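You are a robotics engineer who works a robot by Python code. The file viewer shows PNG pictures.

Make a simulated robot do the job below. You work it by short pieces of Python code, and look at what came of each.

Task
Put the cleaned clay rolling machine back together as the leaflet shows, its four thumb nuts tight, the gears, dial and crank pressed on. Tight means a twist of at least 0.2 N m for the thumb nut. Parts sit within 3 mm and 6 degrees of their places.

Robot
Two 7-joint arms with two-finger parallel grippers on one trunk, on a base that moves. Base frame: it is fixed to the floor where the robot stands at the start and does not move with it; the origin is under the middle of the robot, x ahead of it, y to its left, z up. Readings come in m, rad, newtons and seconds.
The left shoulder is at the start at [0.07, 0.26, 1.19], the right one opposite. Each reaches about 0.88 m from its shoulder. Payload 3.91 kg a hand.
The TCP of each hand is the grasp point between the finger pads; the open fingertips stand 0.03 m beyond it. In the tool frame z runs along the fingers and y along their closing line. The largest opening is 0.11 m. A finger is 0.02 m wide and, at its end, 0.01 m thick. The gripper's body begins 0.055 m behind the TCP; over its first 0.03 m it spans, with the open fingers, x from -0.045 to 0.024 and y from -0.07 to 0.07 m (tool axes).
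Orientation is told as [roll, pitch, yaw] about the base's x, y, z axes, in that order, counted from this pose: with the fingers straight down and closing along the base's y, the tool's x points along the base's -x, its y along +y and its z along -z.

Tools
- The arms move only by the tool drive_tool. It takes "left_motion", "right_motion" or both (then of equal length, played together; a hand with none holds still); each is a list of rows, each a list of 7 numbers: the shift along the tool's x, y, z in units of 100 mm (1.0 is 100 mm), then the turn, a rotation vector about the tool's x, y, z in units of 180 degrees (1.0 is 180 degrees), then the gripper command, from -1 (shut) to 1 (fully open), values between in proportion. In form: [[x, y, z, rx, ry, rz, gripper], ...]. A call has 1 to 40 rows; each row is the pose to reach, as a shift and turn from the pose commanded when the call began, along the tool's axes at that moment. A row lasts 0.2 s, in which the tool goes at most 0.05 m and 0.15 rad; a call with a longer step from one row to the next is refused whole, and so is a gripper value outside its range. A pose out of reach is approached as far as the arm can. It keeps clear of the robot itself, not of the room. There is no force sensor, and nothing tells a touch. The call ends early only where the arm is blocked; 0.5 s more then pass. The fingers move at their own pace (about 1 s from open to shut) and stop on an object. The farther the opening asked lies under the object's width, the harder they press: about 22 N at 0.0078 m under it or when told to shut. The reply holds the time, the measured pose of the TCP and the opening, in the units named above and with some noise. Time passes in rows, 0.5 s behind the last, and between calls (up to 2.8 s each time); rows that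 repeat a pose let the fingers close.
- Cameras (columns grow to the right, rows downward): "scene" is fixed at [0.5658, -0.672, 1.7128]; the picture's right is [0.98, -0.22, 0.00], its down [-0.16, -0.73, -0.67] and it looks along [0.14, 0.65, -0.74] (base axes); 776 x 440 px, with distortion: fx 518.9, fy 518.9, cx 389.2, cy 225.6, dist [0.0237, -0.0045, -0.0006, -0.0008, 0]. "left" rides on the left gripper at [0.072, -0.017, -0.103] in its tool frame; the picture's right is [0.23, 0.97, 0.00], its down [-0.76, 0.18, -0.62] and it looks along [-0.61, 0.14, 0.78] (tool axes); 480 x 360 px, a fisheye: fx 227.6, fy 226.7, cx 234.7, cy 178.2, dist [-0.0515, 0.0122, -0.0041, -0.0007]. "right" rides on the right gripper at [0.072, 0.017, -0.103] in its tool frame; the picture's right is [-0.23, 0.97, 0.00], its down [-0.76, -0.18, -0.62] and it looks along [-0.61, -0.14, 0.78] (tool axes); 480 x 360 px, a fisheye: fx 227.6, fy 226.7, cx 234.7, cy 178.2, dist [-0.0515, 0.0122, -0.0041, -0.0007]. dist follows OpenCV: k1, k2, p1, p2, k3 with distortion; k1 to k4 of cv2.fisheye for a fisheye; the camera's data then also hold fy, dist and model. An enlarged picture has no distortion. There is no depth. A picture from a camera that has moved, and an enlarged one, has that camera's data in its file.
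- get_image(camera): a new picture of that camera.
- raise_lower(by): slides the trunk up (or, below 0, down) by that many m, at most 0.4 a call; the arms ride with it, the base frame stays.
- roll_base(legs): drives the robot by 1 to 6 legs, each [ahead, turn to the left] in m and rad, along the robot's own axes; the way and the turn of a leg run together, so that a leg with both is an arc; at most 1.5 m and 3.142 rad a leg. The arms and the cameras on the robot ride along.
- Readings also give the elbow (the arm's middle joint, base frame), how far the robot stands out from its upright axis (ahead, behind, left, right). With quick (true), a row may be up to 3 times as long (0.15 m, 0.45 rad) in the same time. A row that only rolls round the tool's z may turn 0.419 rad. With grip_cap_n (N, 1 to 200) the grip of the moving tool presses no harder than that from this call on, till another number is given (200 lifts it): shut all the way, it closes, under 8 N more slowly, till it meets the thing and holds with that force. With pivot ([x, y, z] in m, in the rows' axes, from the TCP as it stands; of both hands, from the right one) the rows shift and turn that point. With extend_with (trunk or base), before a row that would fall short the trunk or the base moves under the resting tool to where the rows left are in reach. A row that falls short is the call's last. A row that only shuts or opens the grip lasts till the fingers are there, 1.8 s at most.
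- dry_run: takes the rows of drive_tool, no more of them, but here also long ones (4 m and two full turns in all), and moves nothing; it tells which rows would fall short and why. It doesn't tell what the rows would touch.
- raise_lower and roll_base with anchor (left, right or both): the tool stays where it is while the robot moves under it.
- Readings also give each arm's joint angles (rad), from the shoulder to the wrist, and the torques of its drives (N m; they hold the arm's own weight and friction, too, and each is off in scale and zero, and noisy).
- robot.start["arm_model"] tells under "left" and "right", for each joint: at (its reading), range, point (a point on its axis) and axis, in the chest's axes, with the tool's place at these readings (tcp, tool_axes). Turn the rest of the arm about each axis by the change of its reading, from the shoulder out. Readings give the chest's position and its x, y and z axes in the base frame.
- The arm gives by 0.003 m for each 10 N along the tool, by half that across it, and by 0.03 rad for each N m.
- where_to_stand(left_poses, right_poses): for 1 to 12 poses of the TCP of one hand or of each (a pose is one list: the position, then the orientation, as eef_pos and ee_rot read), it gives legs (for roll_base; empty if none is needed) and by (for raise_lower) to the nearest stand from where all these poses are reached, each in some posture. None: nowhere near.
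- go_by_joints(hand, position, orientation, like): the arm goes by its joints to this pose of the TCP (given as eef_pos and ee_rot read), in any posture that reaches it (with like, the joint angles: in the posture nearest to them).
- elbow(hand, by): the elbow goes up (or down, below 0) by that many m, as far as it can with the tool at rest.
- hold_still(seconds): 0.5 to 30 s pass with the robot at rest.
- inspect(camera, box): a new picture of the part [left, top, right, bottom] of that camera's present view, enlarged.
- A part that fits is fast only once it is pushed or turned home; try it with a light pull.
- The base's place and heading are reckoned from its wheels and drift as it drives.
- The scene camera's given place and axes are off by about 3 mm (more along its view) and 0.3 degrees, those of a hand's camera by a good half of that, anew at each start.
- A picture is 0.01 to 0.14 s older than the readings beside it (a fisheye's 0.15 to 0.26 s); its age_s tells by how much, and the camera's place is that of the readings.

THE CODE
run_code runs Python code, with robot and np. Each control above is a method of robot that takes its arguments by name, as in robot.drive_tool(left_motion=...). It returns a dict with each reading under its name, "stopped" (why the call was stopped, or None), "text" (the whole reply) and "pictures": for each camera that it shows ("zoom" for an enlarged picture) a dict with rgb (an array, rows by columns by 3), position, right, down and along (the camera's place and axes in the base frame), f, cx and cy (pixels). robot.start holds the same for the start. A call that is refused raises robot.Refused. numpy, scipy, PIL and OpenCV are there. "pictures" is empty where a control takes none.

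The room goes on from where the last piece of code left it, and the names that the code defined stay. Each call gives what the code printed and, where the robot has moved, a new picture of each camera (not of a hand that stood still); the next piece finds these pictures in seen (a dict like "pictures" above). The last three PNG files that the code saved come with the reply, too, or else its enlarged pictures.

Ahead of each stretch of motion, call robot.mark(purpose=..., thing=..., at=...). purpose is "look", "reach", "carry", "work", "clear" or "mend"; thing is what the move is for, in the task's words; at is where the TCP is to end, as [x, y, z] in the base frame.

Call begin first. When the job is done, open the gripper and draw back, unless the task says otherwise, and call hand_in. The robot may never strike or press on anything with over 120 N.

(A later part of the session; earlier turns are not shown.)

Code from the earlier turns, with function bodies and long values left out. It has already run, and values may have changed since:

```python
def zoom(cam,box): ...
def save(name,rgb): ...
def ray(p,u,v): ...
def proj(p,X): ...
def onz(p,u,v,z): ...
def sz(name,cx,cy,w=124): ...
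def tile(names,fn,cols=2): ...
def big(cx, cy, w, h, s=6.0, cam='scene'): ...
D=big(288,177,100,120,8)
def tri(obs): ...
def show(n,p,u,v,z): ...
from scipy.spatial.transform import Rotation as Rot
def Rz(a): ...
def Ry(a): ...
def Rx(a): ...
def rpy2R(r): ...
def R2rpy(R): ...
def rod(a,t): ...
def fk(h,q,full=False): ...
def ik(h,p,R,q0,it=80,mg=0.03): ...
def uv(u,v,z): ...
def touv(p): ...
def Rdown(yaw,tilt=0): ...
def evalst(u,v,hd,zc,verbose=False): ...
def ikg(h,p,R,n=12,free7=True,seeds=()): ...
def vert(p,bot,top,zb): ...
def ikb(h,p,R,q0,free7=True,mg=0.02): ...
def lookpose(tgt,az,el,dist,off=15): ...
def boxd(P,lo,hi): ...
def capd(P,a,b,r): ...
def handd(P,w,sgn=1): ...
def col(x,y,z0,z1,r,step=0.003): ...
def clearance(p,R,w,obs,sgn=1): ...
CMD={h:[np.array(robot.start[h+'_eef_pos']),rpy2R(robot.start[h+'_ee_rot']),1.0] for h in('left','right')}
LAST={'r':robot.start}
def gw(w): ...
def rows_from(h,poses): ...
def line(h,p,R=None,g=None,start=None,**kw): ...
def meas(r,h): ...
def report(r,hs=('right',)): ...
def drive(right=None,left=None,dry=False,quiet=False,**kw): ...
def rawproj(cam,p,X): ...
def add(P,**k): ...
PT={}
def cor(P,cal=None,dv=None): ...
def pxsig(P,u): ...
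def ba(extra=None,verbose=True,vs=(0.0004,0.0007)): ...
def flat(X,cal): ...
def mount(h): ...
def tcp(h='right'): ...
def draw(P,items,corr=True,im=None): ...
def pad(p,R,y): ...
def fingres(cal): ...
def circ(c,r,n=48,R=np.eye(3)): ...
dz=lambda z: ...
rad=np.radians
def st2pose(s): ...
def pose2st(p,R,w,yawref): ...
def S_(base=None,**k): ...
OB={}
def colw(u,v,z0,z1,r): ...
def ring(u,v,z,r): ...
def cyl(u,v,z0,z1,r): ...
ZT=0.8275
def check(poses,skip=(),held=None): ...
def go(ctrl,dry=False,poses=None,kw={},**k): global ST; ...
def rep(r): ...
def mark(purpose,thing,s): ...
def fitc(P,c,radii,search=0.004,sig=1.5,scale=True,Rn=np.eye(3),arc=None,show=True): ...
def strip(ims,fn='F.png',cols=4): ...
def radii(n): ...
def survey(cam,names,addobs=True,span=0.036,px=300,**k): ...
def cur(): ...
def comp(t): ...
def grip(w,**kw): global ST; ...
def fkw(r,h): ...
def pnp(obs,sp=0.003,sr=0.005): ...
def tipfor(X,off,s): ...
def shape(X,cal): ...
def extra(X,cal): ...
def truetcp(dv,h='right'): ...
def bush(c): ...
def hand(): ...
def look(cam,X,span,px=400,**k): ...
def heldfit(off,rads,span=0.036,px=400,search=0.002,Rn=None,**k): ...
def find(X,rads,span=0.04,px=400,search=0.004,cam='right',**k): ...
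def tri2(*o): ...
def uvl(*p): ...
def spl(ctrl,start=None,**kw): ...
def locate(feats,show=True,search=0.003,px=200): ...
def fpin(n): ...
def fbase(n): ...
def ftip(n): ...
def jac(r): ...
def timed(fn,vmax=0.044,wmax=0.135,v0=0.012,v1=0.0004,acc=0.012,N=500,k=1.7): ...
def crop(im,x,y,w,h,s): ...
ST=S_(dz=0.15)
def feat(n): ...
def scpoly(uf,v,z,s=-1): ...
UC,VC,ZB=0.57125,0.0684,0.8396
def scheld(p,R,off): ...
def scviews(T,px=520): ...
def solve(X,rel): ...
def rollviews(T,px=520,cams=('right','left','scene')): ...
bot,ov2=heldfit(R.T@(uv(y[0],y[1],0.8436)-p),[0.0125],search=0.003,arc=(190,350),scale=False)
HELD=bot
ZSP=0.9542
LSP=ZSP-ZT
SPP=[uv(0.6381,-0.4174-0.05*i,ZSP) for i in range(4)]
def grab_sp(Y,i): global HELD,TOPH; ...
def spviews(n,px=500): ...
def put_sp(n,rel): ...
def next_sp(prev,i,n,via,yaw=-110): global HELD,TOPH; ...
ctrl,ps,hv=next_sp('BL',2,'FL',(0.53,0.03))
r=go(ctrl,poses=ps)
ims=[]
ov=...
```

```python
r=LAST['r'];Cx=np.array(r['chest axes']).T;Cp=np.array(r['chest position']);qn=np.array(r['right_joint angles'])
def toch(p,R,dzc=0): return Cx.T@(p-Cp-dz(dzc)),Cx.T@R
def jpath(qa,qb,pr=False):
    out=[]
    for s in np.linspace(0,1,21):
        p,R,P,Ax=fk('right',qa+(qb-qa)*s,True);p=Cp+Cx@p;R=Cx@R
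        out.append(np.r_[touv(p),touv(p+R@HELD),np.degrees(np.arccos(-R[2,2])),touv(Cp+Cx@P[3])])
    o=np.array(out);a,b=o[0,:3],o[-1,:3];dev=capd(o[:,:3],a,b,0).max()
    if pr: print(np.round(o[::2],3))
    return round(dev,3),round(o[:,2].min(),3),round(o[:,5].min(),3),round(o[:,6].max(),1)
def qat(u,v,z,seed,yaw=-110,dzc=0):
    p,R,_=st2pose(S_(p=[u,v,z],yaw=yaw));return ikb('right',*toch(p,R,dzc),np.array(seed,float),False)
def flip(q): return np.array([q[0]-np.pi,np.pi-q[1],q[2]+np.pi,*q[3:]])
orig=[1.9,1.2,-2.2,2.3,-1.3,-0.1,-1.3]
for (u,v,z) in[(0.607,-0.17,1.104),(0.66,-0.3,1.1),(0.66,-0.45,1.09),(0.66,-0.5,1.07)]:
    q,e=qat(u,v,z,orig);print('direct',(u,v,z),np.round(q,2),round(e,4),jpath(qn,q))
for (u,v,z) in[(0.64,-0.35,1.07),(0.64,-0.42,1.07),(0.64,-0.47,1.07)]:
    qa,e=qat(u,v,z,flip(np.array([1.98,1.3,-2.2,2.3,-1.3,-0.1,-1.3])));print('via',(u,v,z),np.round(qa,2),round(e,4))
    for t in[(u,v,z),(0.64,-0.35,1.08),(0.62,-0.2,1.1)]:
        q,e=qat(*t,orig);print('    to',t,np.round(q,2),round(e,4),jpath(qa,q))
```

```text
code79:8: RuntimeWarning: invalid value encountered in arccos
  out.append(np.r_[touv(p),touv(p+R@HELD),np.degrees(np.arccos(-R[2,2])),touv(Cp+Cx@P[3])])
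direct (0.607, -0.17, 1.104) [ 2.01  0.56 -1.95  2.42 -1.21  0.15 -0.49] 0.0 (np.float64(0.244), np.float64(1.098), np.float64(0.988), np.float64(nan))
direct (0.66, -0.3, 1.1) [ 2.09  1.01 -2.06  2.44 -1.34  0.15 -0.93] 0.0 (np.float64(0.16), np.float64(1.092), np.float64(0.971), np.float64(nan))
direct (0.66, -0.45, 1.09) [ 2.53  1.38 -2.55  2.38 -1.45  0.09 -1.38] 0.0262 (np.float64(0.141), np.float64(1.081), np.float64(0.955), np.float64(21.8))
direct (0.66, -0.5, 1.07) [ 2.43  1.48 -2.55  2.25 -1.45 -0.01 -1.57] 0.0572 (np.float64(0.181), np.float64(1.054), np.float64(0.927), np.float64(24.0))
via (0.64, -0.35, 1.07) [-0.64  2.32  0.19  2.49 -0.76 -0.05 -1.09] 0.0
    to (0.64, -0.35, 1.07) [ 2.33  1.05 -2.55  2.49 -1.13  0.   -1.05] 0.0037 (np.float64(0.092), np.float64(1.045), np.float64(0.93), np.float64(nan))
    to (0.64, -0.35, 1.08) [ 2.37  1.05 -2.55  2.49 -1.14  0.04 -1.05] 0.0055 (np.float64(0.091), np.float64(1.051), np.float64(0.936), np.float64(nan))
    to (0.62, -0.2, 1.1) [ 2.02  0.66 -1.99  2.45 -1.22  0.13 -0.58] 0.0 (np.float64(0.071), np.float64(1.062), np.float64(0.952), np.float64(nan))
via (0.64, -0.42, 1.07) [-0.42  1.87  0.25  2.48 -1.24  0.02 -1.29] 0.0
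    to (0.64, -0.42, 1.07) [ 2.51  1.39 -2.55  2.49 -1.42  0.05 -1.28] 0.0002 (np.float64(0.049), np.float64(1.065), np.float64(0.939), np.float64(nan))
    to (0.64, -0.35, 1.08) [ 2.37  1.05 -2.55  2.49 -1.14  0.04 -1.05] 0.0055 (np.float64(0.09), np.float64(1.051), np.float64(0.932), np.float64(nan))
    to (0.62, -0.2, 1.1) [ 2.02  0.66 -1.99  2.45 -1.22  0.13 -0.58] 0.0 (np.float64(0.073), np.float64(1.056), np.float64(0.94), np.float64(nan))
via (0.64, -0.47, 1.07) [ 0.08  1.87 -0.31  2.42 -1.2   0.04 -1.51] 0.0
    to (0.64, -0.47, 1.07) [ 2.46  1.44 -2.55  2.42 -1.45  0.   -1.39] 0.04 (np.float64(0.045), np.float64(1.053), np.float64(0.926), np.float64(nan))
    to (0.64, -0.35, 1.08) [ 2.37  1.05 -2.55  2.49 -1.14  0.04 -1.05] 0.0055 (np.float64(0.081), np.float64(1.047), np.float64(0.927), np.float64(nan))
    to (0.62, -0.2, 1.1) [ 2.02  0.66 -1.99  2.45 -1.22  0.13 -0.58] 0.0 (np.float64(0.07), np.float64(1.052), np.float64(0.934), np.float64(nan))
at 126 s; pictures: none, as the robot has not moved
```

```python
for t in[(0.66,-0.30,1.12),(0.68,-0.27,1.12)]:
    q,e=qat(*t,orig);print(t,np.round(q,2),e,jpath(qn,q,True))
```

```text
[[ 0.607 -0.173  1.134  0.608 -0.171  1.005  0.03   0.714 -0.373  1.47 ]
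 [ 0.678 -0.266  1.177  0.699 -0.276  1.05  10.834  0.67  -0.455  1.532]
 [ 0.702 -0.357  1.208  0.731 -0.372  1.083 14.708  0.614 -0.538  1.554]
 [ 0.694 -0.424  1.209  0.721 -0.434  1.083 12.626  0.561 -0.611  1.534]
 [ 0.675 -0.451  1.183  0.695 -0.447  1.055  8.299  0.527 -0.662  1.484]
 [ 0.657 -0.437  1.147  0.668 -0.415  1.02  10.215  0.521 -0.687  1.42 ]
 [ 0.644 -0.395  1.119  0.644 -0.357  0.996 16.523  0.543 -0.683  1.364]
 [ 0.636 -0.344  1.107  0.625 -0.299  0.986 20.388  0.584 -0.657  1.334]
 [ 0.633 -0.304  1.109  0.616 -0.264  0.988 19.123  0.63  -0.616  1.339]
 [ 0.639 -0.288  1.123  0.625 -0.263  0.997 12.043  0.664 -0.572  1.382]
 [ 0.66  -0.3    1.15   0.66  -0.298  1.021    nan  0.672 -0.534  1.453]]
(0.66, -0.3, 1.12) [ 2.13  1.01 -2.02  2.44 -1.38  0.22 -0.93] 1.2713303297163125e-06 (np.float64(0.155), np.float64(1.107), np.float64(0.986), np.float64(nan))
[[ 0.607 -0.173  1.134  0.608 -0.171  1.005  0.03   0.714 -0.373  1.47 ]
 [ 0.68  -0.265  1.176  0.701 -0.274  1.049 10.343  0.671 -0.458  1.53 ]
 [ 0.706 -0.355  1.205  0.734 -0.368  1.08  13.709  0.615 -0.543  1.548]
 [ 0.701 -0.421  1.204  0.727 -0.428  1.077 11.393  0.564 -0.615  1.525]
 [ 0.684 -0.445  1.176  0.702 -0.436  1.048  8.267  0.533 -0.665  1.471]
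 [ 0.668 -0.427  1.139  0.677 -0.399  1.013 12.458  0.53  -0.685  1.406]
 [ 0.658 -0.379  1.111  0.655 -0.335  0.989 19.276  0.556 -0.676  1.35 ]
 [ 0.65  -0.323  1.1    0.636 -0.273  0.982 22.991  0.6   -0.643  1.322]
 [ 0.647 -0.279  1.105  0.626 -0.236  0.985 21.162  0.648 -0.596  1.333]
 [ 0.655 -0.259  1.12   0.639 -0.233  0.994 13.186  0.681 -0.546  1.382]
 [ 0.68  -0.27   1.15   0.68  -0.268  1.021    nan  0.686 -0.504  1.459]]
(0.68, -0.27, 1.12) [ 2.1   0.93 -2.01  2.33 -1.35  0.21 -0.95] 7.885847649782174e-07 (np.float64(0.177), np.float64(1.1), np.float64(0.982), np.float64(nan))
at 126 s; pictures: none, as the robot has not moved
```

```python
t=S_(p=[0.66,-0.30,1.12],yaw=-110);p,R,_=st2pose(t);q,e=qat(0.66,-0.30,1.12,orig)
mark('mend','arm posture, holding the second spacer',t)
r=robot.go_by_joints(hand='right',position=[float(x) for x in p],orientation=[float(x) for x in R2rpy(R)],like=[float(x) for x in q]);LAST['r']=r
ST=t;CMD['right']=list(st2pose(ST));rep(r);print(r['stopped'])
TOPH,ov=heldfit(TOPH,[0.0044],search=0.003,span=0.03,scale=False)
H2,ov2=heldfit(HELD+[-0.003,-0.0005,0],[0.007],search=0.004,span=0.03,arc=(190,350),scale=False)
strip([ov,ov2])
```

```text
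Traceback (most recent call last):
  File "code81", line 4, in <module>
    r=robot.go_by_joints(hand='right',position=[float(x) for x in p],orientation=[float(x) for x in R2rpy(R)],like=[float(x) for x in q]);LAST['r']=r
Refused: it found no way there; nothing moved
at 126 s; pictures: scene
```

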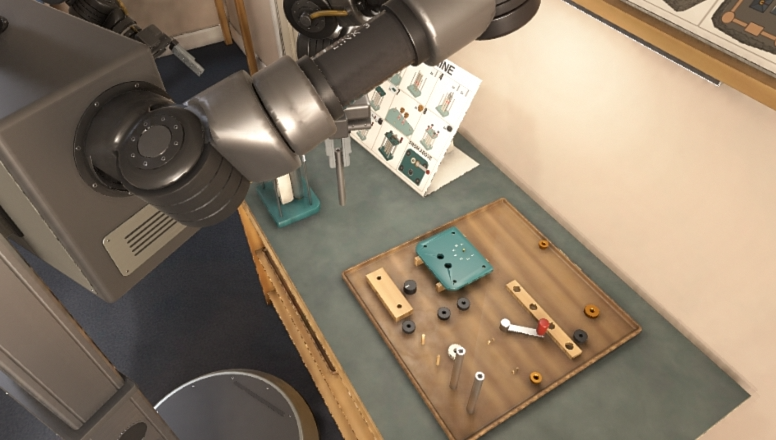

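```python
def byjoints(t,q):
    global ST
    p,R,_=st2pose(t)
    r=robot.go_by_joints(hand='right',position=[float(x) for x in p],orientation=[float(x) for x in R2rpy(R)],like=[float(x) for x in q]);LAST['r']=r
    ST=t;CMD['right']=list(st2pose(ST));rep(r);print(r['stopped']);return r
for c in[(0.67,-0.36,1.10),(0.68,-0.33,1.11),(0.69,-0.30,1.12),(0.69,-0.36,1.09),(0.67,-0.33,1.09)]:
    q,e=qat(*c,orig);jp=jpath(qn,q);print(c,np.round(q,2),round(e,4),jp)
    if e>1e-3 or jp[2]<0.955: continue
    t=S_(p=list(c),yaw=-110);mark('mend','arm posture, holding the second spacer',t)
    try: byjoints(t,q);break
    except robot.Refused as ex: print(ex)
```

```text
(0.67, -0.36, 1.1) [ 2.16  1.21 -2.09  2.42 -1.45  0.16 -1.14] 0.0 (np.float64(0.138), np.float64(1.098), np.float64(0.973), np.float64(nan))
it found no way there; nothing moved
(0.68, -0.33, 1.11) [ 2.11  1.12 -2.02  2.37 -1.44  0.19 -1.09] 0.0 (np.float64(0.148), np.float64(1.101), np.float64(0.977), np.float64(nan))
it found no way there; nothing moved
(0.69, -0.3, 1.12) [ 2.07  1.03 -1.96  2.32 -1.43  0.22 -1.06] 0.0 (np.float64(0.163), np.float64(1.103), np.float64(0.981), np.float64(nan))
it found no way there; nothing moved
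(0.69, -0.36, 1.09) [ 2.1   1.2  -2.07  2.33 -1.44  0.13 -1.22] 0.0 (np.float64(0.145), np.float64(1.089), np.float64(0.963), np.float64(nan))
it found no way there; nothing moved
(0.67, -0.33, 1.09) [ 2.08  1.11 -2.08  2.41 -1.38  0.12 -1.06] 0.0 (np.float64(0.152), np.float64(1.087), np.float64(0.963), np.float64(nan))
it found no way there; nothing moved
at 126 s; pictures: scene
```

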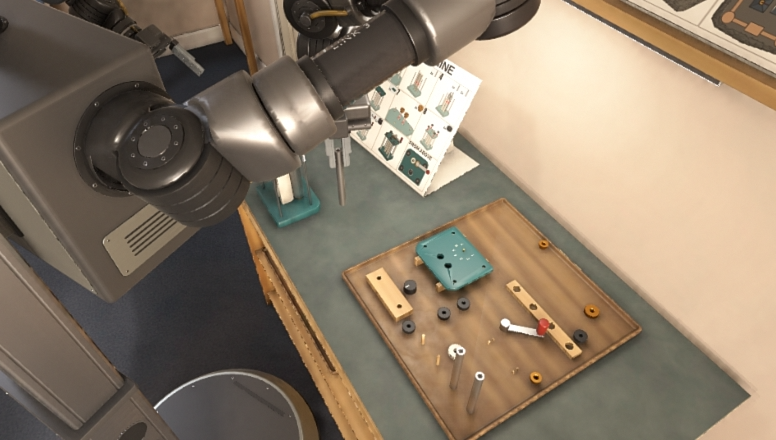

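```python
p,R=tcp();ST=pose2st(p,R,0,-110);ST[3:6]=[-110,0,0];CMD['right']=list(st2pose(ST));print(ST)
for c in[(0.67,-0.38,1.10),(0.67,-0.44,1.10),(0.68,-0.47,1.09)]:
    q=qn.copy()
    for s in np.linspace(0.1,1,10):
        q,e=qat(*(ST[:3]+(np.array(c)-ST[:3])*s),q)
    print(c,np.round(q,2),round(e,4))
    drive(right=spl([S_(p=list(c))]),dry=True)
    for t in[(0.67,-0.33,1.09),(0.66,-0.25,1.10),(0.64,-0.15,1.12),(0.6,-0.08,1.13)]:
        q2,e=qat(*t,orig);print('    to',t,np.round(q2,2),round(e,4),[float(x) for x in jpath(q,q2)[:3]])
drive(right=spl([S_(hv,dz=0.03)]),dry=True)
```

```text
[   0.6077   -0.172     1.1039 -110.        0.        0.        0.    ]
(0.67, -0.38, 1.1) [-0.63  1.98  0.56  2.41 -1.25  0.14 -1.22] 0.0
dry 9 every row is in reach
    to (0.67, -0.33, 1.09) [ 2.08  1.11 -2.08  2.41 -1.38  0.12 -1.06] 0.0 [0.066, 1.073, 0.951]
    to (0.66, -0.25, 1.1) [ 1.99  0.87 -1.95  2.39 -1.34  0.15 -0.83] 0.0 [0.073, 1.071, 0.954]
    to (0.64, -0.15, 1.12) [ 2.02  0.56 -1.93  2.27 -1.25  0.22 -0.63] 0.0 [0.073, 1.073, 0.962]
    to (0.6, -0.08, 1.13) [ 2.    0.35 -1.83  2.2  -1.24  0.26 -0.46] 0.0 [0.067, 1.075, 0.966]
(0.67, -0.44, 1.1) [-0.3   2.35 -0.32  2.36 -0.59  0.13 -1.47] 0.0
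dry 10 every row is in reach
    to (0.67, -0.33, 1.09) [ 2.08  1.11 -2.08  2.41 -1.38  0.12 -1.06] 0.0 [0.094, 1.053, 0.936]
    to (0.66, -0.25, 1.1) [ 1.99  0.87 -1.95  2.39 -1.34  0.15 -0.83] 0.0 [0.096, 1.052, 0.941]
    to (0.64, -0.15, 1.12) [ 2.02  0.56 -1.93  2.27 -1.25  0.22 -0.63] 0.0 [0.095, 1.053, 0.946]
    to (0.6, -0.08, 1.13) [ 2.    0.35 -1.83  2.2  -1.24  0.26 -0.46] 0.0 [0.09, 1.053, 0.949]
(0.68, -0.47, 1.09) [-0.21  2.21 -0.34  2.29 -0.74  0.14 -1.58] 0.0
dry 11 every row is in reach
    to (0.67, -0.33, 1.09) [ 2.08  1.11 -2.08  2.41 -1.38  0.12 -1.06] 0.0 [0.092, 1.049, 0.931]
    to (0.66, -0.25, 1.1) [ 1.99  0.87 -1.95  2.39 -1.34  0.15 -0.83] 0.0 [0.095, 1.046, 0.932]
    to (0.64, -0.15, 1.12) [ 2.02  0.56 -1.93  2.27 -1.25  0.22 -0.63] 0.0 [0.097, 1.044, 0.935]
    to (0.6, -0.08, 1.13) [ 2.    0.35 -1.83  2.2  -1.24  0.26 -0.46] 0.0 [0.094, 1.044, 0.936]
dry 11 right hand would fall short: row 1, 2, 3, 4, 5, 6, 7, 8, 9, 10, 11 (row 1: joint 1, 2 at its end (1 is at the shoulder); short by 0.016 m and 0.0 rad; another posture of the arm reaches the last pose; with extend_with the robot looks for a place from which the rows are in reach)
at 126 s; pictures: scene
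```

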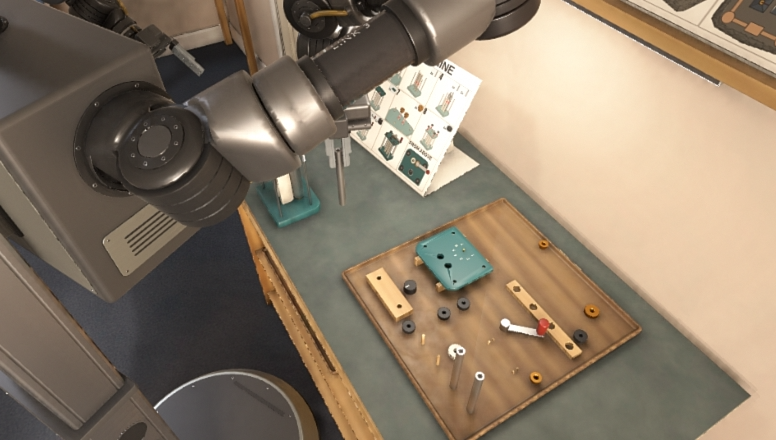

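```python
pl_,Rl_=tcp('left');print(ikb('left',*toch(pl_,Rl_,0.075),np.array(LAST['r']['left_joint angles']),False))
for n in('FL','BR','FR'): print(n,qat(*touv(PT[n])[:2],0.939,[1.6,-0.2,-2.1,1.3,-1.05,0.2,-0.8],dzc=0.075))
mark('mend','arm posture, holding the second spacer',S_(p=[0.67,-0.38,1.15]))
r=robot.raise_lower(by=0.075,anchor='left');LAST['r']=r;ST=S_(dz=0.075);CMD['right']=list(st2pose(ST));rep(r)
r=go([S_(p=[0.67,-0.38,1.15])])
Cp=np.array(r['chest position']);qn=np.array(r['right_joint angles'])
for t in[(0.67,-0.33,1.15),(0.66,-0.25,1.15),(0.64,-0.15,1.15),(0.6,-0.08,1.15)]:
    q2,e=qat(*t,orig);print('    to',t,np.round(q2,2),round(e,4),[float(x) for x in jpath(qn,q2)[:3]])
```

```text
(array([ 1.4612,  1.1561, -2.0513,  2.0358, -0.3426,  0.2241,  0.9612]), np.float64(1.5816749612481548e-08))
FL (array([ 1.4357, -0.3092, -2.1465,  1.2515, -1.0238,  0.037 , -0.7032]), np.float64(2.937635837474422e-07))
BR (array([ 1.4943,  0.0111, -2.1907,  1.5681, -0.95  , -0.0746, -0.7548]), np.float64(8.429865638345616e-08))
FR (array([ 1.4687, -0.074 , -2.1681,  1.7146, -0.9982, -0.1805, -0.5457]), np.float64(3.8800815946822635e-08))
t 127.5 tip [ 0.6079 -0.1722  1.1777] ang [-110.02   -0.02    0.01] w 0.0131 | err [ 0.2 -0.1 -1.2] [-0.02 -0.02  0.01] | read-cam [0.2 0.7 0.3] chest 1.4209
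   q [-1.155, 2.564, 1.229, 2.431, -1.241, 0.145, -0.494] tq [17.3, 1.36, 5.68, -1.76, 0.11, 0.14, -0.06] elb [ 0.712 -0.369  1.542]
t 129.6 tip [ 0.6701 -0.3803  1.1486] ang [-110.11    0.17    0.19] w 0.0131 | err [ 0.1 -0.3 -1.4] [-0.11  0.17  0.19] | read-cam [-0.7 -1.4  0.2] chest 1.4241
   q [-0.717, 1.97, 0.534, 2.391, -1.199, 0.045, -1.246] tq [10.66, 11.3, 5.87, -1.72, 0.17, 0.14, -0.07] elb [ 0.627 -0.598  1.528]
    to (0.67, -0.33, 1.15) [ 2.05  1.1  -2.12  2.4  -1.34  0.06 -1.07] 0.0 [0.067, 1.13, 1.008]
    to (0.66, -0.25, 1.15) [ 1.95  0.85 -2.02  2.38 -1.28  0.06 -0.84] 0.0 [0.076, 1.121, 1.004]
    to (0.64, -0.15, 1.15) [ 1.9   0.55 -1.96  2.26 -1.23  0.08 -0.64] 0.0 [0.078, 1.113, 1.002]
    to (0.6, -0.08, 1.15) [ 1.88  0.32 -1.91  2.19 -1.21  0.1  -0.47] 0.0 [0.073, 1.11, 1.002]
at 130 s; pictures: scene, right
```

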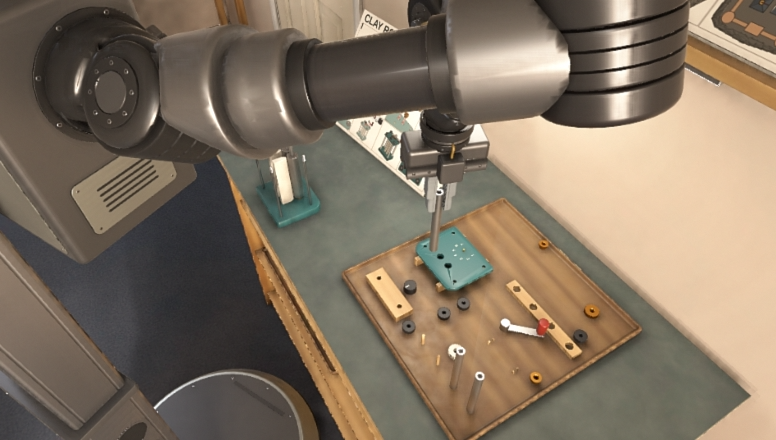

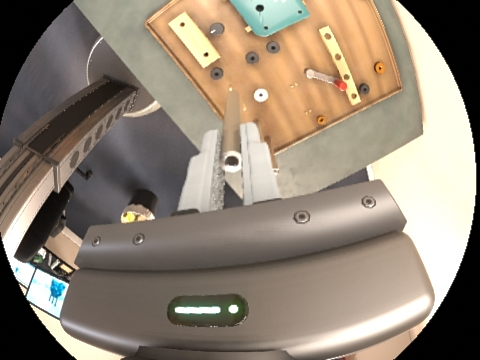

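```python
for c in[(0.64,-0.15,1.15),(0.66,-0.25,1.15),(0.67,-0.33,1.15)]:
    q,e=qat(*c,orig)
    t=S_(p=list(c),yaw=-110);mark('mend','arm posture, holding the second spacer',t)
    try: byjoints(t,q);break
    except robot.Refused as ex: print(c,ex)
TOPH,ov=heldfit(TOPH,[0.0044],search=0.003,span=0.03,scale=False)
H2,ov2=heldfit(HELD+[-0.003,-0.0005,0],[0.007],search=0.004,span=0.03,arc=(190,350),scale=False)
strip([ov,ov2])
```

```text
(0.64, -0.15, 1.15) it found no way there; nothing moved
(0.66, -0.25, 1.15) it found no way there; nothing moved
(0.67, -0.33, 1.15) it found no way there; nothing moved
held [ 0.48 -0.29  2.5 ] was [3.28 0.26 2.5 ] scale 1
held [ -0.88  -0.15 129.2 ] was [ -0.8   -0.97 129.2 ] scale 1
at 130 s; pictures: scene, F.png
```

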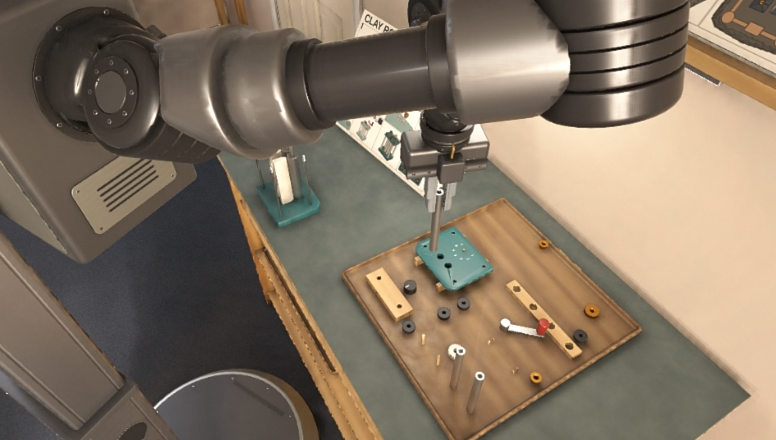

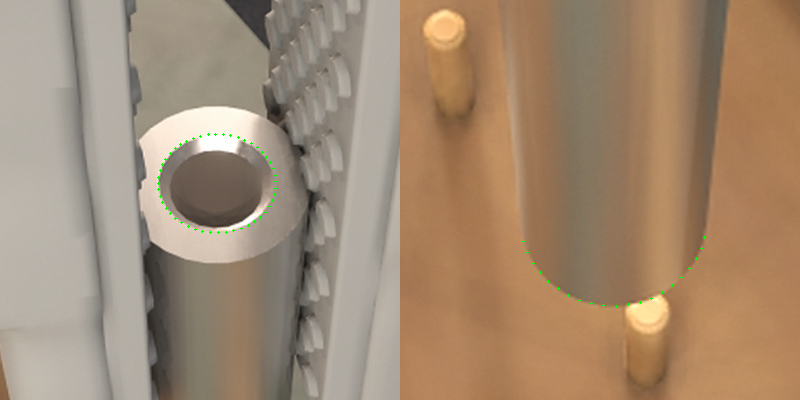

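```python
def simq(poses,q,dzc=0):
    out=[];prev=CMD['right']
    for b in poses:
        for s in(.25,.5,.75,1):
            p=prev[0]+(b[0]-prev[0])*s;R=prev[1]@Rot.from_rotvec(s*Rot.from_matrix(prev[1].T@b[1]).as_rotvec()).as_matrix()
            q,e=ik('right',*toch(p,R,dzc),q,30,0.01)
        out.append(np.r_[q,e]);prev=b
    return np.array(out)
H2
for v1,z1 in[(-0.46,1.03),(-0.49,1.03),(-0.52,1.03)]:
    c1=[S_(p=[0.70,v1,1.14]),S_(p=[0.70,v1,z1])]
    p1=spl(c1);p2=spl([S_(p=[0.68,-0.30,z1]),S_(p=[0.56,0.0,1.14]),S_(hv,dz=0.03)],start=c1[-1])
    Q=simq(p1+p2,qn);print(v1,z1,np.round(Q[len(p1)-1],2),np.round(Q[-1],2));drive(right=p1+p2,dry=True)
```

```text
-0.46 1.03 [-0.96  1.8   0.39  2.08 -0.99 -0.15 -1.7   0.  ] [-1.14  2.56  1.2   2.37 -0.83 -0.05 -0.54  0.25]
dry 26 right hand would fall short: row 15, 16, 17, 18, 19, 20, 21, 22, 23, 24, 25, 26 (row 15: joint 1, 2 at its end (1 is at the shoulder); short by 0.029 m and 0.0 rad; another posture of the arm reaches the last pose; with extend_with the robot looks for a place from which the rows are in reach)
-0.49 1.03 [-0.81  1.69  0.31  2.04 -1.08 -0.15 -1.82  0.  ] [-1.14  2.56  1.2   2.38 -0.83 -0.05 -0.54  0.25]
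dry 27 right hand would fall short: row 16, 17, 18, 19, 20, 21, 22, 23, 24, 25, 26, 27 (row 16: joint 1, 2 at its end (1 is at the shoulder); short by 0.032 m and 0.0 rad; another posture of the arm reaches the last pose; with extend_with the robot looks for a place from which the rows are in reach)
-0.52 1.03 [ 0.01  1.61 -0.46  1.99 -1.15 -0.14 -1.93  0.  ] [ 1.66 -0.2  -1.7   1.51 -1.43  0.1  -0.61  0.  ]
dry 29 every row is in reach
at 130 s; pictures: scene
```

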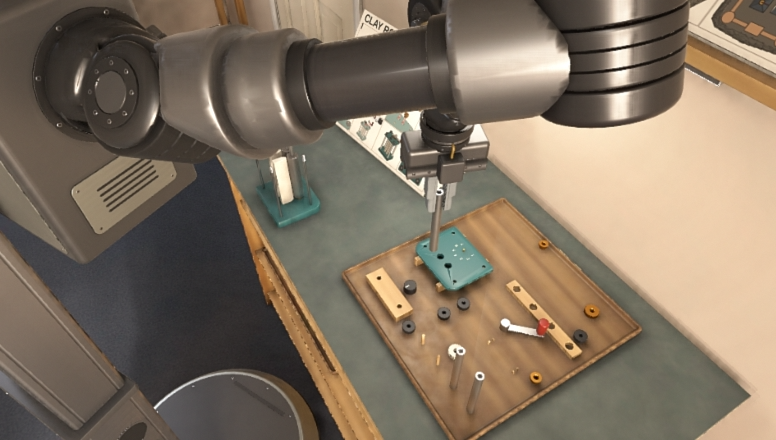

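```python
HELD=H2
c1=[S_(p=[0.71,-0.53,1.13]),S_(p=[0.71,-0.53,1.0])]
p1=spl(c1,vmax=0.035);Q=simq(p1,qn);print(np.round(Q,2));check(p1,held=(HELD+[0,0,-0.006],HELD+[0,0,-.11],0.007,0.014))
mark('mend','arm posture, holding the second spacer',c1[-1])
if Q[-1,1]<1.56: r=go(c1,poses=p1)
```

```text
[[-0.68  1.92  0.51  2.37 -1.24  0.05 -1.31  0.  ]
 [-0.62  1.82  0.47  2.32 -1.32  0.04 -1.43  0.  ]
 [-0.55  1.69  0.44  2.24 -1.42  0.01 -1.58  0.  ]
 [-0.22  1.61  0.11  2.15 -1.46 -0.03 -1.73  0.  ]
 [-0.01  1.68 -0.3   2.07 -1.25 -0.05 -1.83  0.  ]
 [-0.03  1.66 -0.38  2.   -1.16 -0.08 -1.92  0.  ]
 [-0.05  1.6  -0.39  1.93 -1.14 -0.13 -1.98  0.  ]
 [-0.06  1.55 -0.39  1.89 -1.15 -0.16 -2.02  0.  ]
 [-0.05  1.53 -0.4   1.88 -1.15 -0.17 -2.03  0.  ]
 [-0.05  1.53 -0.4   1.88 -1.15 -0.17 -2.03  0.  ]]
clear {}
t 131.9 tip [ 0.709  -0.5288  1.0008] ang [-110.08    0.26    0.12] w 0.0131 | err [-1.   1.2  0.8] [-0.08  0.26  0.12] | read-cam [ 0.3 -1.  -2.1] chest 1.4253
   q [-0.152, 1.51, -0.278, 1.869, -1.173, -0.178, -2.046] tq [7.48, 19.35, 6.67, -0.16, 0.06, -0.01, -0.03] elb [ 0.552 -0.679  1.388]
at 132 s; pictures: scene, right
```

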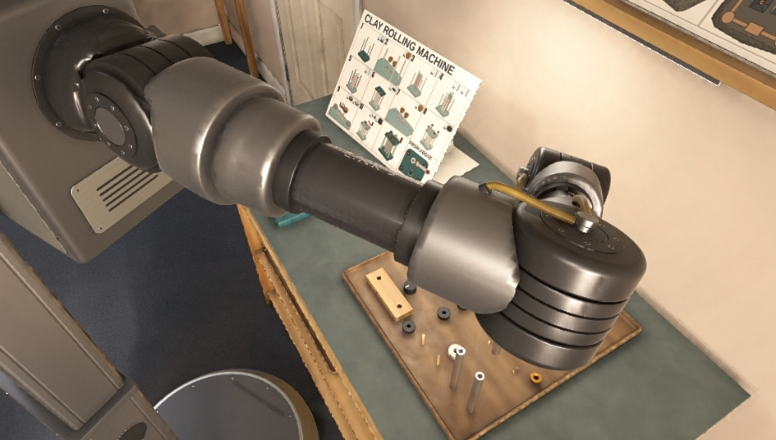

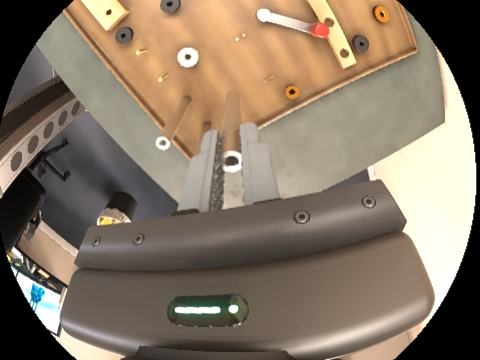

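```python
qn=np.array(r['right_joint angles']);Cp=np.array(r['chest position'])
hv=tipfor(PT['FL']+dz(0.008),HELD,S_(yaw=-110))-np.array([.0004,.0003,-.001,0,0,0,0])
ctrl=[S_(p=[0.71,-0.40,0.99]),S_(p=[0.69,-0.25,1.0]),S_(hv,u=0.53,v=-0.05,z=1.14),S_(hv,dz=0.035),hv]
ps=spl(ctrl,v0=0.005,acc=0.006);Q=simq(ps,qn);print(np.round(Q[::2],2));check(ps,held=(HELD+[0,0,-0.006],HELD+[0,0,-.11],0.007,0.014))
rr=drive(right=ps+spl([S_(hv,dz=-0.158)],start=hv),dry=True)
_go=go
def go(ctrl,**k):
    r=_go(ctrl,**k)
    if not k.get('dry') and ('out of reach' in r['text'] or r['stopped']): raise RuntimeError(r['text'])
    return r
if 'every row' in rr['text'] and Q[:,1].max()<1.53:
    mark('carry','second spacer',S_(hv,dz=-0.158));r=go(ctrl,poses=ps);Ws=spviews('FL')
```

```text
[[-0.1   1.47 -0.27  1.87 -1.24 -0.21 -2.04  0.  ]
 [ 0.07  1.34 -0.3   1.9  -1.43 -0.29 -1.96  0.  ]
 [ 0.5   1.28 -0.76  1.97 -1.46 -0.33 -1.76  0.  ]
 [ 0.93  1.13 -1.23  2.02 -1.46 -0.34 -1.49  0.  ]
 [ 1.2   0.93 -1.53  2.09 -1.46 -0.31 -1.18  0.  ]
 [ 1.4   0.71 -1.69  2.2  -1.46 -0.24 -0.83  0.  ]
 [ 1.54  0.47 -1.73  2.28 -1.46 -0.14 -0.52  0.  ]
 [ 1.63  0.24 -1.69  2.22 -1.46 -0.02 -0.34  0.  ]
 [ 1.67  0.04 -1.66  1.99 -1.46  0.05 -0.36  0.  ]
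 [ 1.67 -0.1  -1.68  1.71 -1.44  0.08 -0.51  0.  ]
 [ 1.65 -0.19 -1.73  1.52 -1.4   0.08 -0.61  0.  ]
 [ 1.62 -0.21 -1.75  1.47 -1.38  0.07 -0.63  0.  ]]
clear {'FL': (7.3, 'held')}
dry 32 every row is in reach
t 137.2 tip [0.5337 0.1224 1.1008] ang [-110.03    0.18    0.19] w 0.0131 | err [-0.6 -0.4  2.3] [-0.03  0.18  0.19] | read-cam [ 0.8  1.6 -1.2] chest 1.4212
   q [1.766, -0.234, -1.941, 1.534, -1.157, 0.204, -0.534] tq [20.32, 2.75, 6.69, -2.38, 0.06, -0.03, -0.04] elb [ 0.621 -0.083  1.479]
at 137 s; pictures: scene, right, F.png
```

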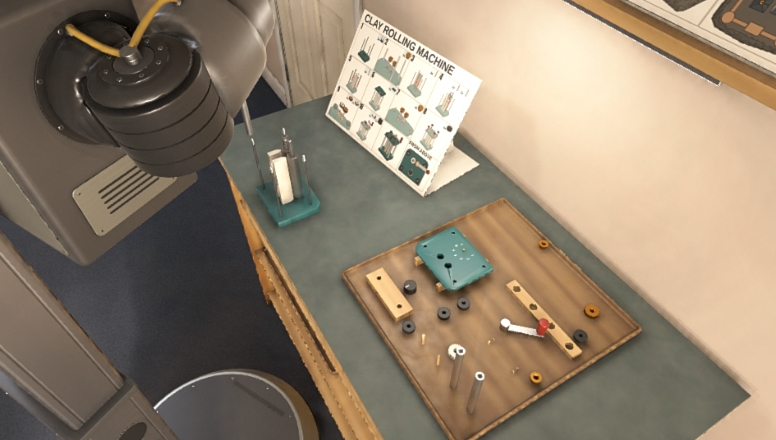

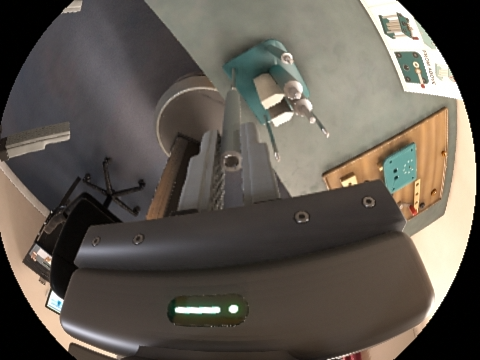

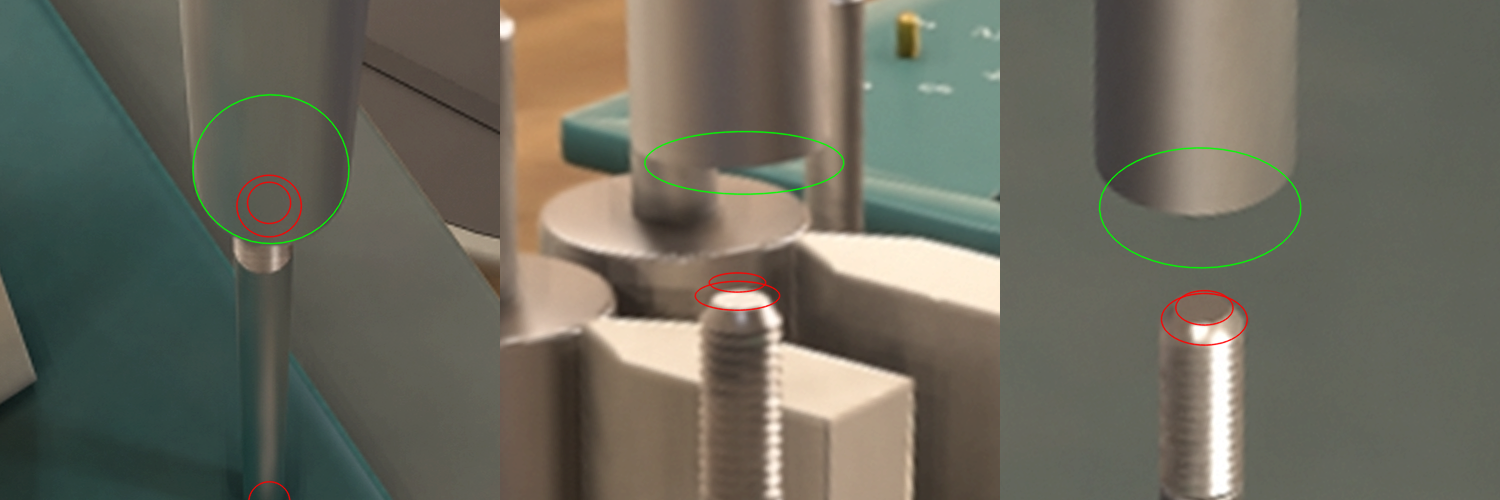

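```python
def put_sp(n,rel):
    p,R=hand();Xh=solve(p+R@HELD,rel);e=touv(Xh-PT[n]);print('held-target',e*1000)
    assert abs(e[0])<0.005 and abs(e[1])<0.005 and 0.002<e[2]<0.016
    a=S_(d=[-e[0],-e[1],-0.001]);b=S_(a,dz=-e[2]-0.006);c=S_(a,dz=0.0005-e[2]-(PT[n][2]-ZB))
    ps=spl([a,S_(a,dz=-0.002),b],v0=0.002,acc=0.0015,v1=0.006)+spl([c],start=b,v0=0.006,acc=0.008,vmax=0.03)
    assert 'every row' in drive(right=ps,dry=True)['text']
    r=go([c],poses=ps)
    T=PT[n].copy();T[2]=ZB
    W=[look(c_,T+dz(0.008),0.04,300) for c_ in('left','scene')]+[look('left',PT[n]-dz(0.02),0.06,300)]
    strip([draw(w,[circ(T,0.007),circ(T+dz(LSP),0.007)]) for w in W]);return r
r=put_sp('FL',[(Ws[0],(4.5,None)),(Ws[1],(-17.5,-45)),(Ws[2],(-1,-57))])
```

```text
d [0.37 1.5  3.69] res [ 0.13  0.01 -0.03  0.12  0.08]
held-target [-0.0341  1.1995 12.685 ]
dry 14 every row is in reach
t 140.4 tip [0.5336 0.1238 0.9375] ang [-110.13    0.36    0.15] w 0.0131 | err [-0.7  2.3  2.9] [-0.13  0.36  0.15] | read-cam [ 1.1 -2.3 -1.7] chest 1.422
   q [1.382, -0.286, -2.072, 1.225, -1.086, -0.026, -0.761] tq [19.39, -1.8, 5.65, -1.98, 0.42, -0.15, -0.1] elb [ 0.603 -0.075  1.34 ]
at 140 s; pictures: scene, right, F.png
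```

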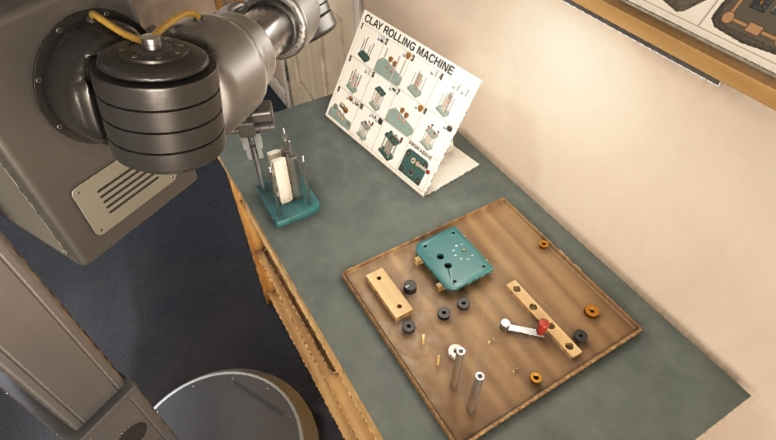

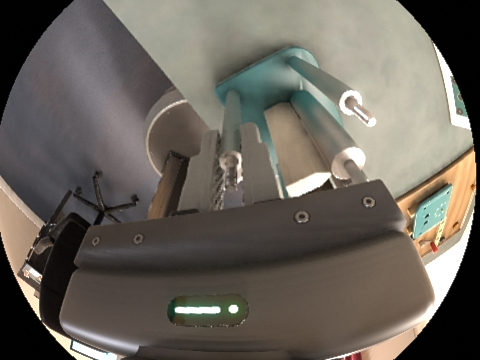

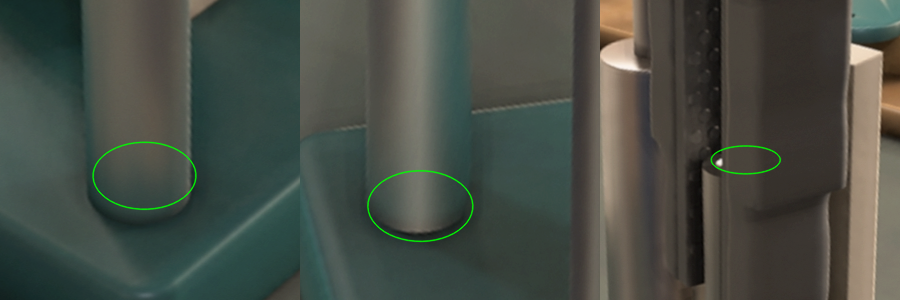

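```python
Bc=np.array(LAST['r']['robot x, y, heading']);da=rad(-14)
def turned(X,da): c=np.r_[Bc[:2],0];return c+Rz(da)@(X-c)
Cx0,Cp0=Cx.copy(),Cp.copy();Cx=Rz(da)@Cx0;Cp=turned(Cp0,da)
print('left',ikb('left',*toch(*tcp('left')),np.array(LAST['r']['left_joint angles']),False))
for n in('BR','FR'):
    for z in(0.939,1.1): print(n,qat(*touv(PT[n])[:2],z,[1.5,-0.2,-2.0,1.3,-1.1,0.2,-0.8]))
for i in(2,3): print(qat(*touv(SPP[i])[:2],0.97,[1.6,1.3,-2.1,2.0,-1.15,-0.2,-1.6]))
Cx,Cp=Cx0,Cp0
a=touv(PT['FL']);OB['sFL']=cyl(a[0],a[1],ZB,ZB+LSP,0.007)
mark('clear','second spacer',S_(z=1.04));grip(0.022);r=go([S_(z=1.04)])
```

```text
left (array([ 1.4062,  1.5335, -2.1101,  2.166 , -0.2839,  0.1896,  0.8649]), np.float64(1.514895958449744e-08))
BR (array([ 1.4223, -0.2665, -2.139 ,  1.2399, -1.0254,  0.0276, -1.0009]), np.float64(2.831656014876447e-07))
BR (array([ 1.6975, -0.1811, -1.8692,  1.503 , -1.2583,  0.1461, -0.8684]), np.float64(2.6026121922340717e-07))
FR (array([ 1.3983, -0.2998, -2.1031,  1.4398, -1.0743, -0.1028, -0.7984]), np.float64(8.0474455092741e-07))
FR (array([ 1.657 , -0.2279, -1.7802,  1.6975, -1.3333,  0.055 , -0.6335]), np.float64(3.5960814962582085e-07))
(array([ 1.491 ,  1.1966, -2.1244,  1.9632, -0.9898, -0.2541, -1.858 ]), np.float64(1.9089414122992664e-08))
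(array([ 1.513 ,  1.2985, -2.1475,  1.8919, -0.9676, -0.2026, -2.0217]), np.float64(2.6376627491134246e-08))
t 141.1 tip [0.5346 0.1235 0.9357] ang [-110.02    0.39    0.13] w 0.0219 | err [0.3 1.9 1.1] [-0.02  0.39  0.13] | read-cam [-1.  -1.5 -0. ] chest 1.4219
   q [1.381, -0.286, -2.073, 1.223, -1.084, -0.028, -0.761] tq [20.7, -2.65, 5.54, -1.03, 0.09, 0.07, -0.04] elb [ 0.603 -0.075  1.343]
t 143.4 tip [0.5331 0.1212 1.042 ] ang [-110.05    0.06    0.14] w 0.0219 | err [-1.2 -0.4  2. ] [-0.05  0.06  0.14] | read-cam [ 0.4 -1.4 -0.8] chest 1.4223
   q [1.574, -0.23, -1.909, 1.44, -1.232, 0.049, -0.634] tq [20.1, 0.81, 6.84, -1.18, 0.08, 0.0, -0.01] elb [ 0.623 -0.087  1.417]
at 143 s; pictures: scene, right
```

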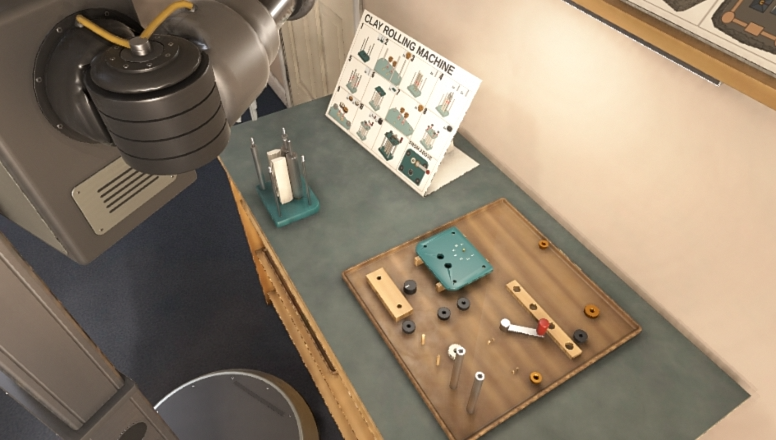

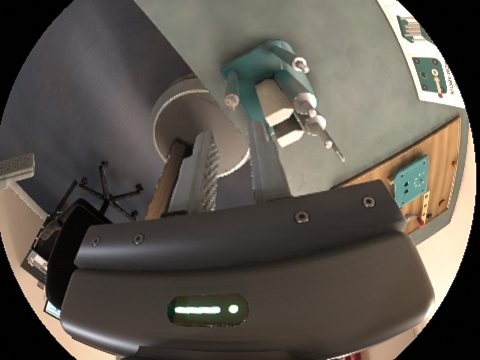

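```python
def turn(deg,thing):
    global ST,Cx,Cp,Bc
    Bc=np.array(LAST['r']['robot x, y, heading']);p0,R0_,_=st2pose(ST)
    robot.mark(purpose='reach',thing=thing,at=[float(x) for x in turned(p0,rad(deg))])
    r=robot.roll_base(legs=[[0,float(rad(deg))]],anchor='left');LAST['r']=r
    B2=np.array(r['robot x, y, heading']);d=B2[2]-Bc[2];print(Bc,B2,np.degrees(d),r['stopped'])
    ST=pose2st(turned(p0,d)+np.r_[B2[:2]-Bc[:2],0],Rz(d)@R0_,ST[6],ST[3]);CMD['right']=list(st2pose(ST));rep(r)
    Cx=np.array(r['chest axes']).T;Cp=np.array(r['chest position']);print('left',r['left_eef_pos'],r['left_joint angles']);return r
r=turn(-11,'third spacer')
ims=[]
for n in('BL','BR'):
    Y,ov=find(PT[n],ftip(n)[1],span=0.02,px=300,search=0.005,scale=False);ims.append(ov)
ims.append(draw(look('left',uv(0.57,0.07,0.92),0.2,300),[PT[n] for n in('FL','FR','BL','BR')]))
strip(ims)
```

```text
[ 0.2127 -0.0979  0.797 ] [ 0.2154 -0.0898  0.608 ] -10.828902327972562 None
t 145.9 tip [0.579  0.0484 1.0418] ang [-121.22   -0.07    0.19] w 0.0219 | err [-6.6 -7.   1.8] [-0.39 -0.07  0.19] | read-cam [-0.2 -1.4 -1.1] chest 1.4223
   q [1.573, -0.229, -1.906, 1.44, -1.236, 0.047, -0.63] tq [20.08, -0.24, 6.55, -1.61, 0.1, 0.02, -0.01] elb [ 0.632 -0.174  1.411]
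left [0.3324, 0.3915, 1.0895] [1.403, 1.456, -2.066, 2.149, -0.307, 0.188, 0.895]
found [0.6138 0.1254 0.9903] shift [5.6 3.1 0. ] scale 1
found [0.6037 0.0111 0.9902] shift [-4.7 -3.4  0. ] scale 1
at 146 s; pictures: scene, right, F.png
```

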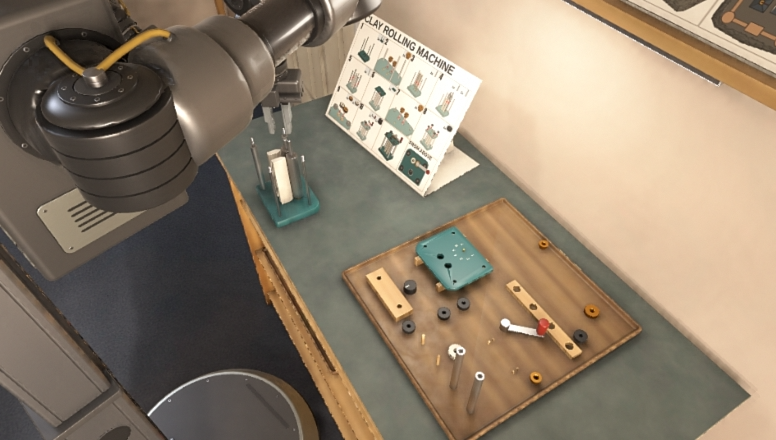

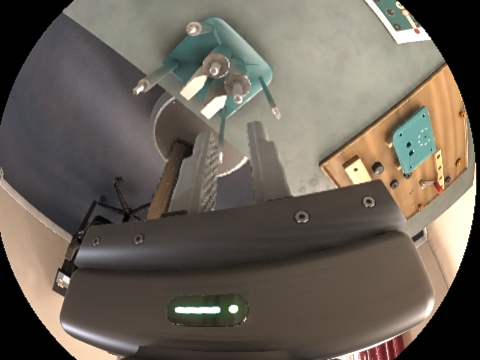

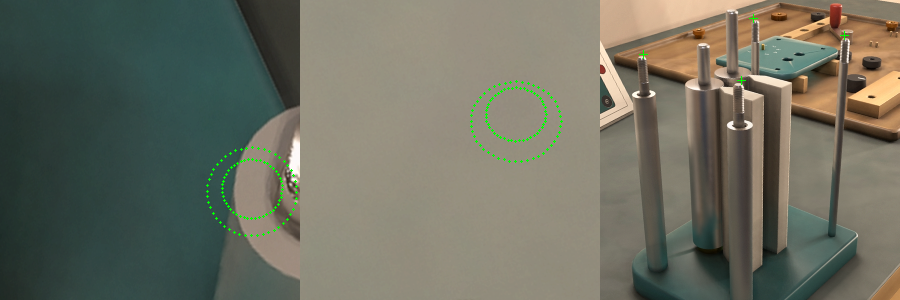

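```python
def reanchor(feats,search=0.004):
    global ST
    a=cur();b=pose2st(*meas(LAST['r'],'right'),ST[6],ST[3]);m=(a+b)/2
    ST[[0,1,3]]=m[[0,1,3]];CMD['right']=list(st2pose(ST))
    pt,Rt,ims=locate(feats,search=search);s=pose2st(pt,Rt,ST[6],ST[3]);print('seen',s,'readings',m)
    return s,ims
s,ims=reanchor([ftip(n) for n in('FL','BL','BR','FR')]+[(PT[n],radii('nut1'),None,0.04) for n in('nut1','nut3')]+[(PT['ph1'],[0.008],None,0.03)])
strip(ims,cols=7)
```

```text
true-cmd at tip [ 2.99 -2.97  2.56] rot [ 1.2 11.   1.8] res [ 7.4  8.8 11.9  3.1  9.9  9.9  8.5]
seen [   0.5819    0.0447    1.0426 -121.1572   -0.2699    0.5728    0.022 ] readings [   0.5789    0.0476    1.0413 -121.2604   -0.0919    0.1788    0.022 ]
at 146 s; pictures: F.png
```

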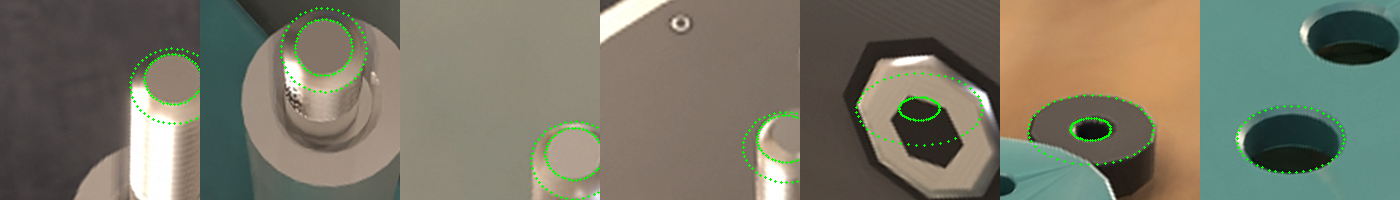

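```python
ST[[0,1]]=s[[0,1]];CMD['right']=list(st2pose(ST))
pt,Rt,ims=locate([ftip(n) for n in('FL','BL','BR','FR')]+[(PT['nut3'],radii('nut1'),None,0.04)]+[(PT['ph1'],[0.008],None,0.03)])
s=pose2st(pt,Rt,ST[6],ST[3]);print(s);strip(ims,cols=7)
```

```text
true-cmd at tip [1.16 0.68 2.09] rot [-11.2  28.7   7.6] res [ 5.8  9.9  7.  10.1  6.3  6.5]
[   0.5831    0.0453    1.0421 -120.811    -1.398     1.0761    0.022 ]
at 146 s; pictures: F.png
```

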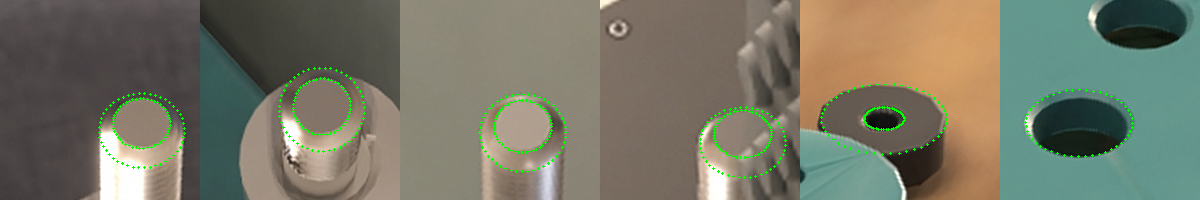

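```python
Dn=big(288,177,100,120,8)
a=D['rgb'].copy();b=Dn['rgb']
strip([a,b])
print(Dn['cx'],Dn['cy'],D['cx'],D['cy'])
```

```text
1208.2170625286872 868.09413627904 1208.2170625286872 868.09413627904
at 146 s; pictures: F.png
```

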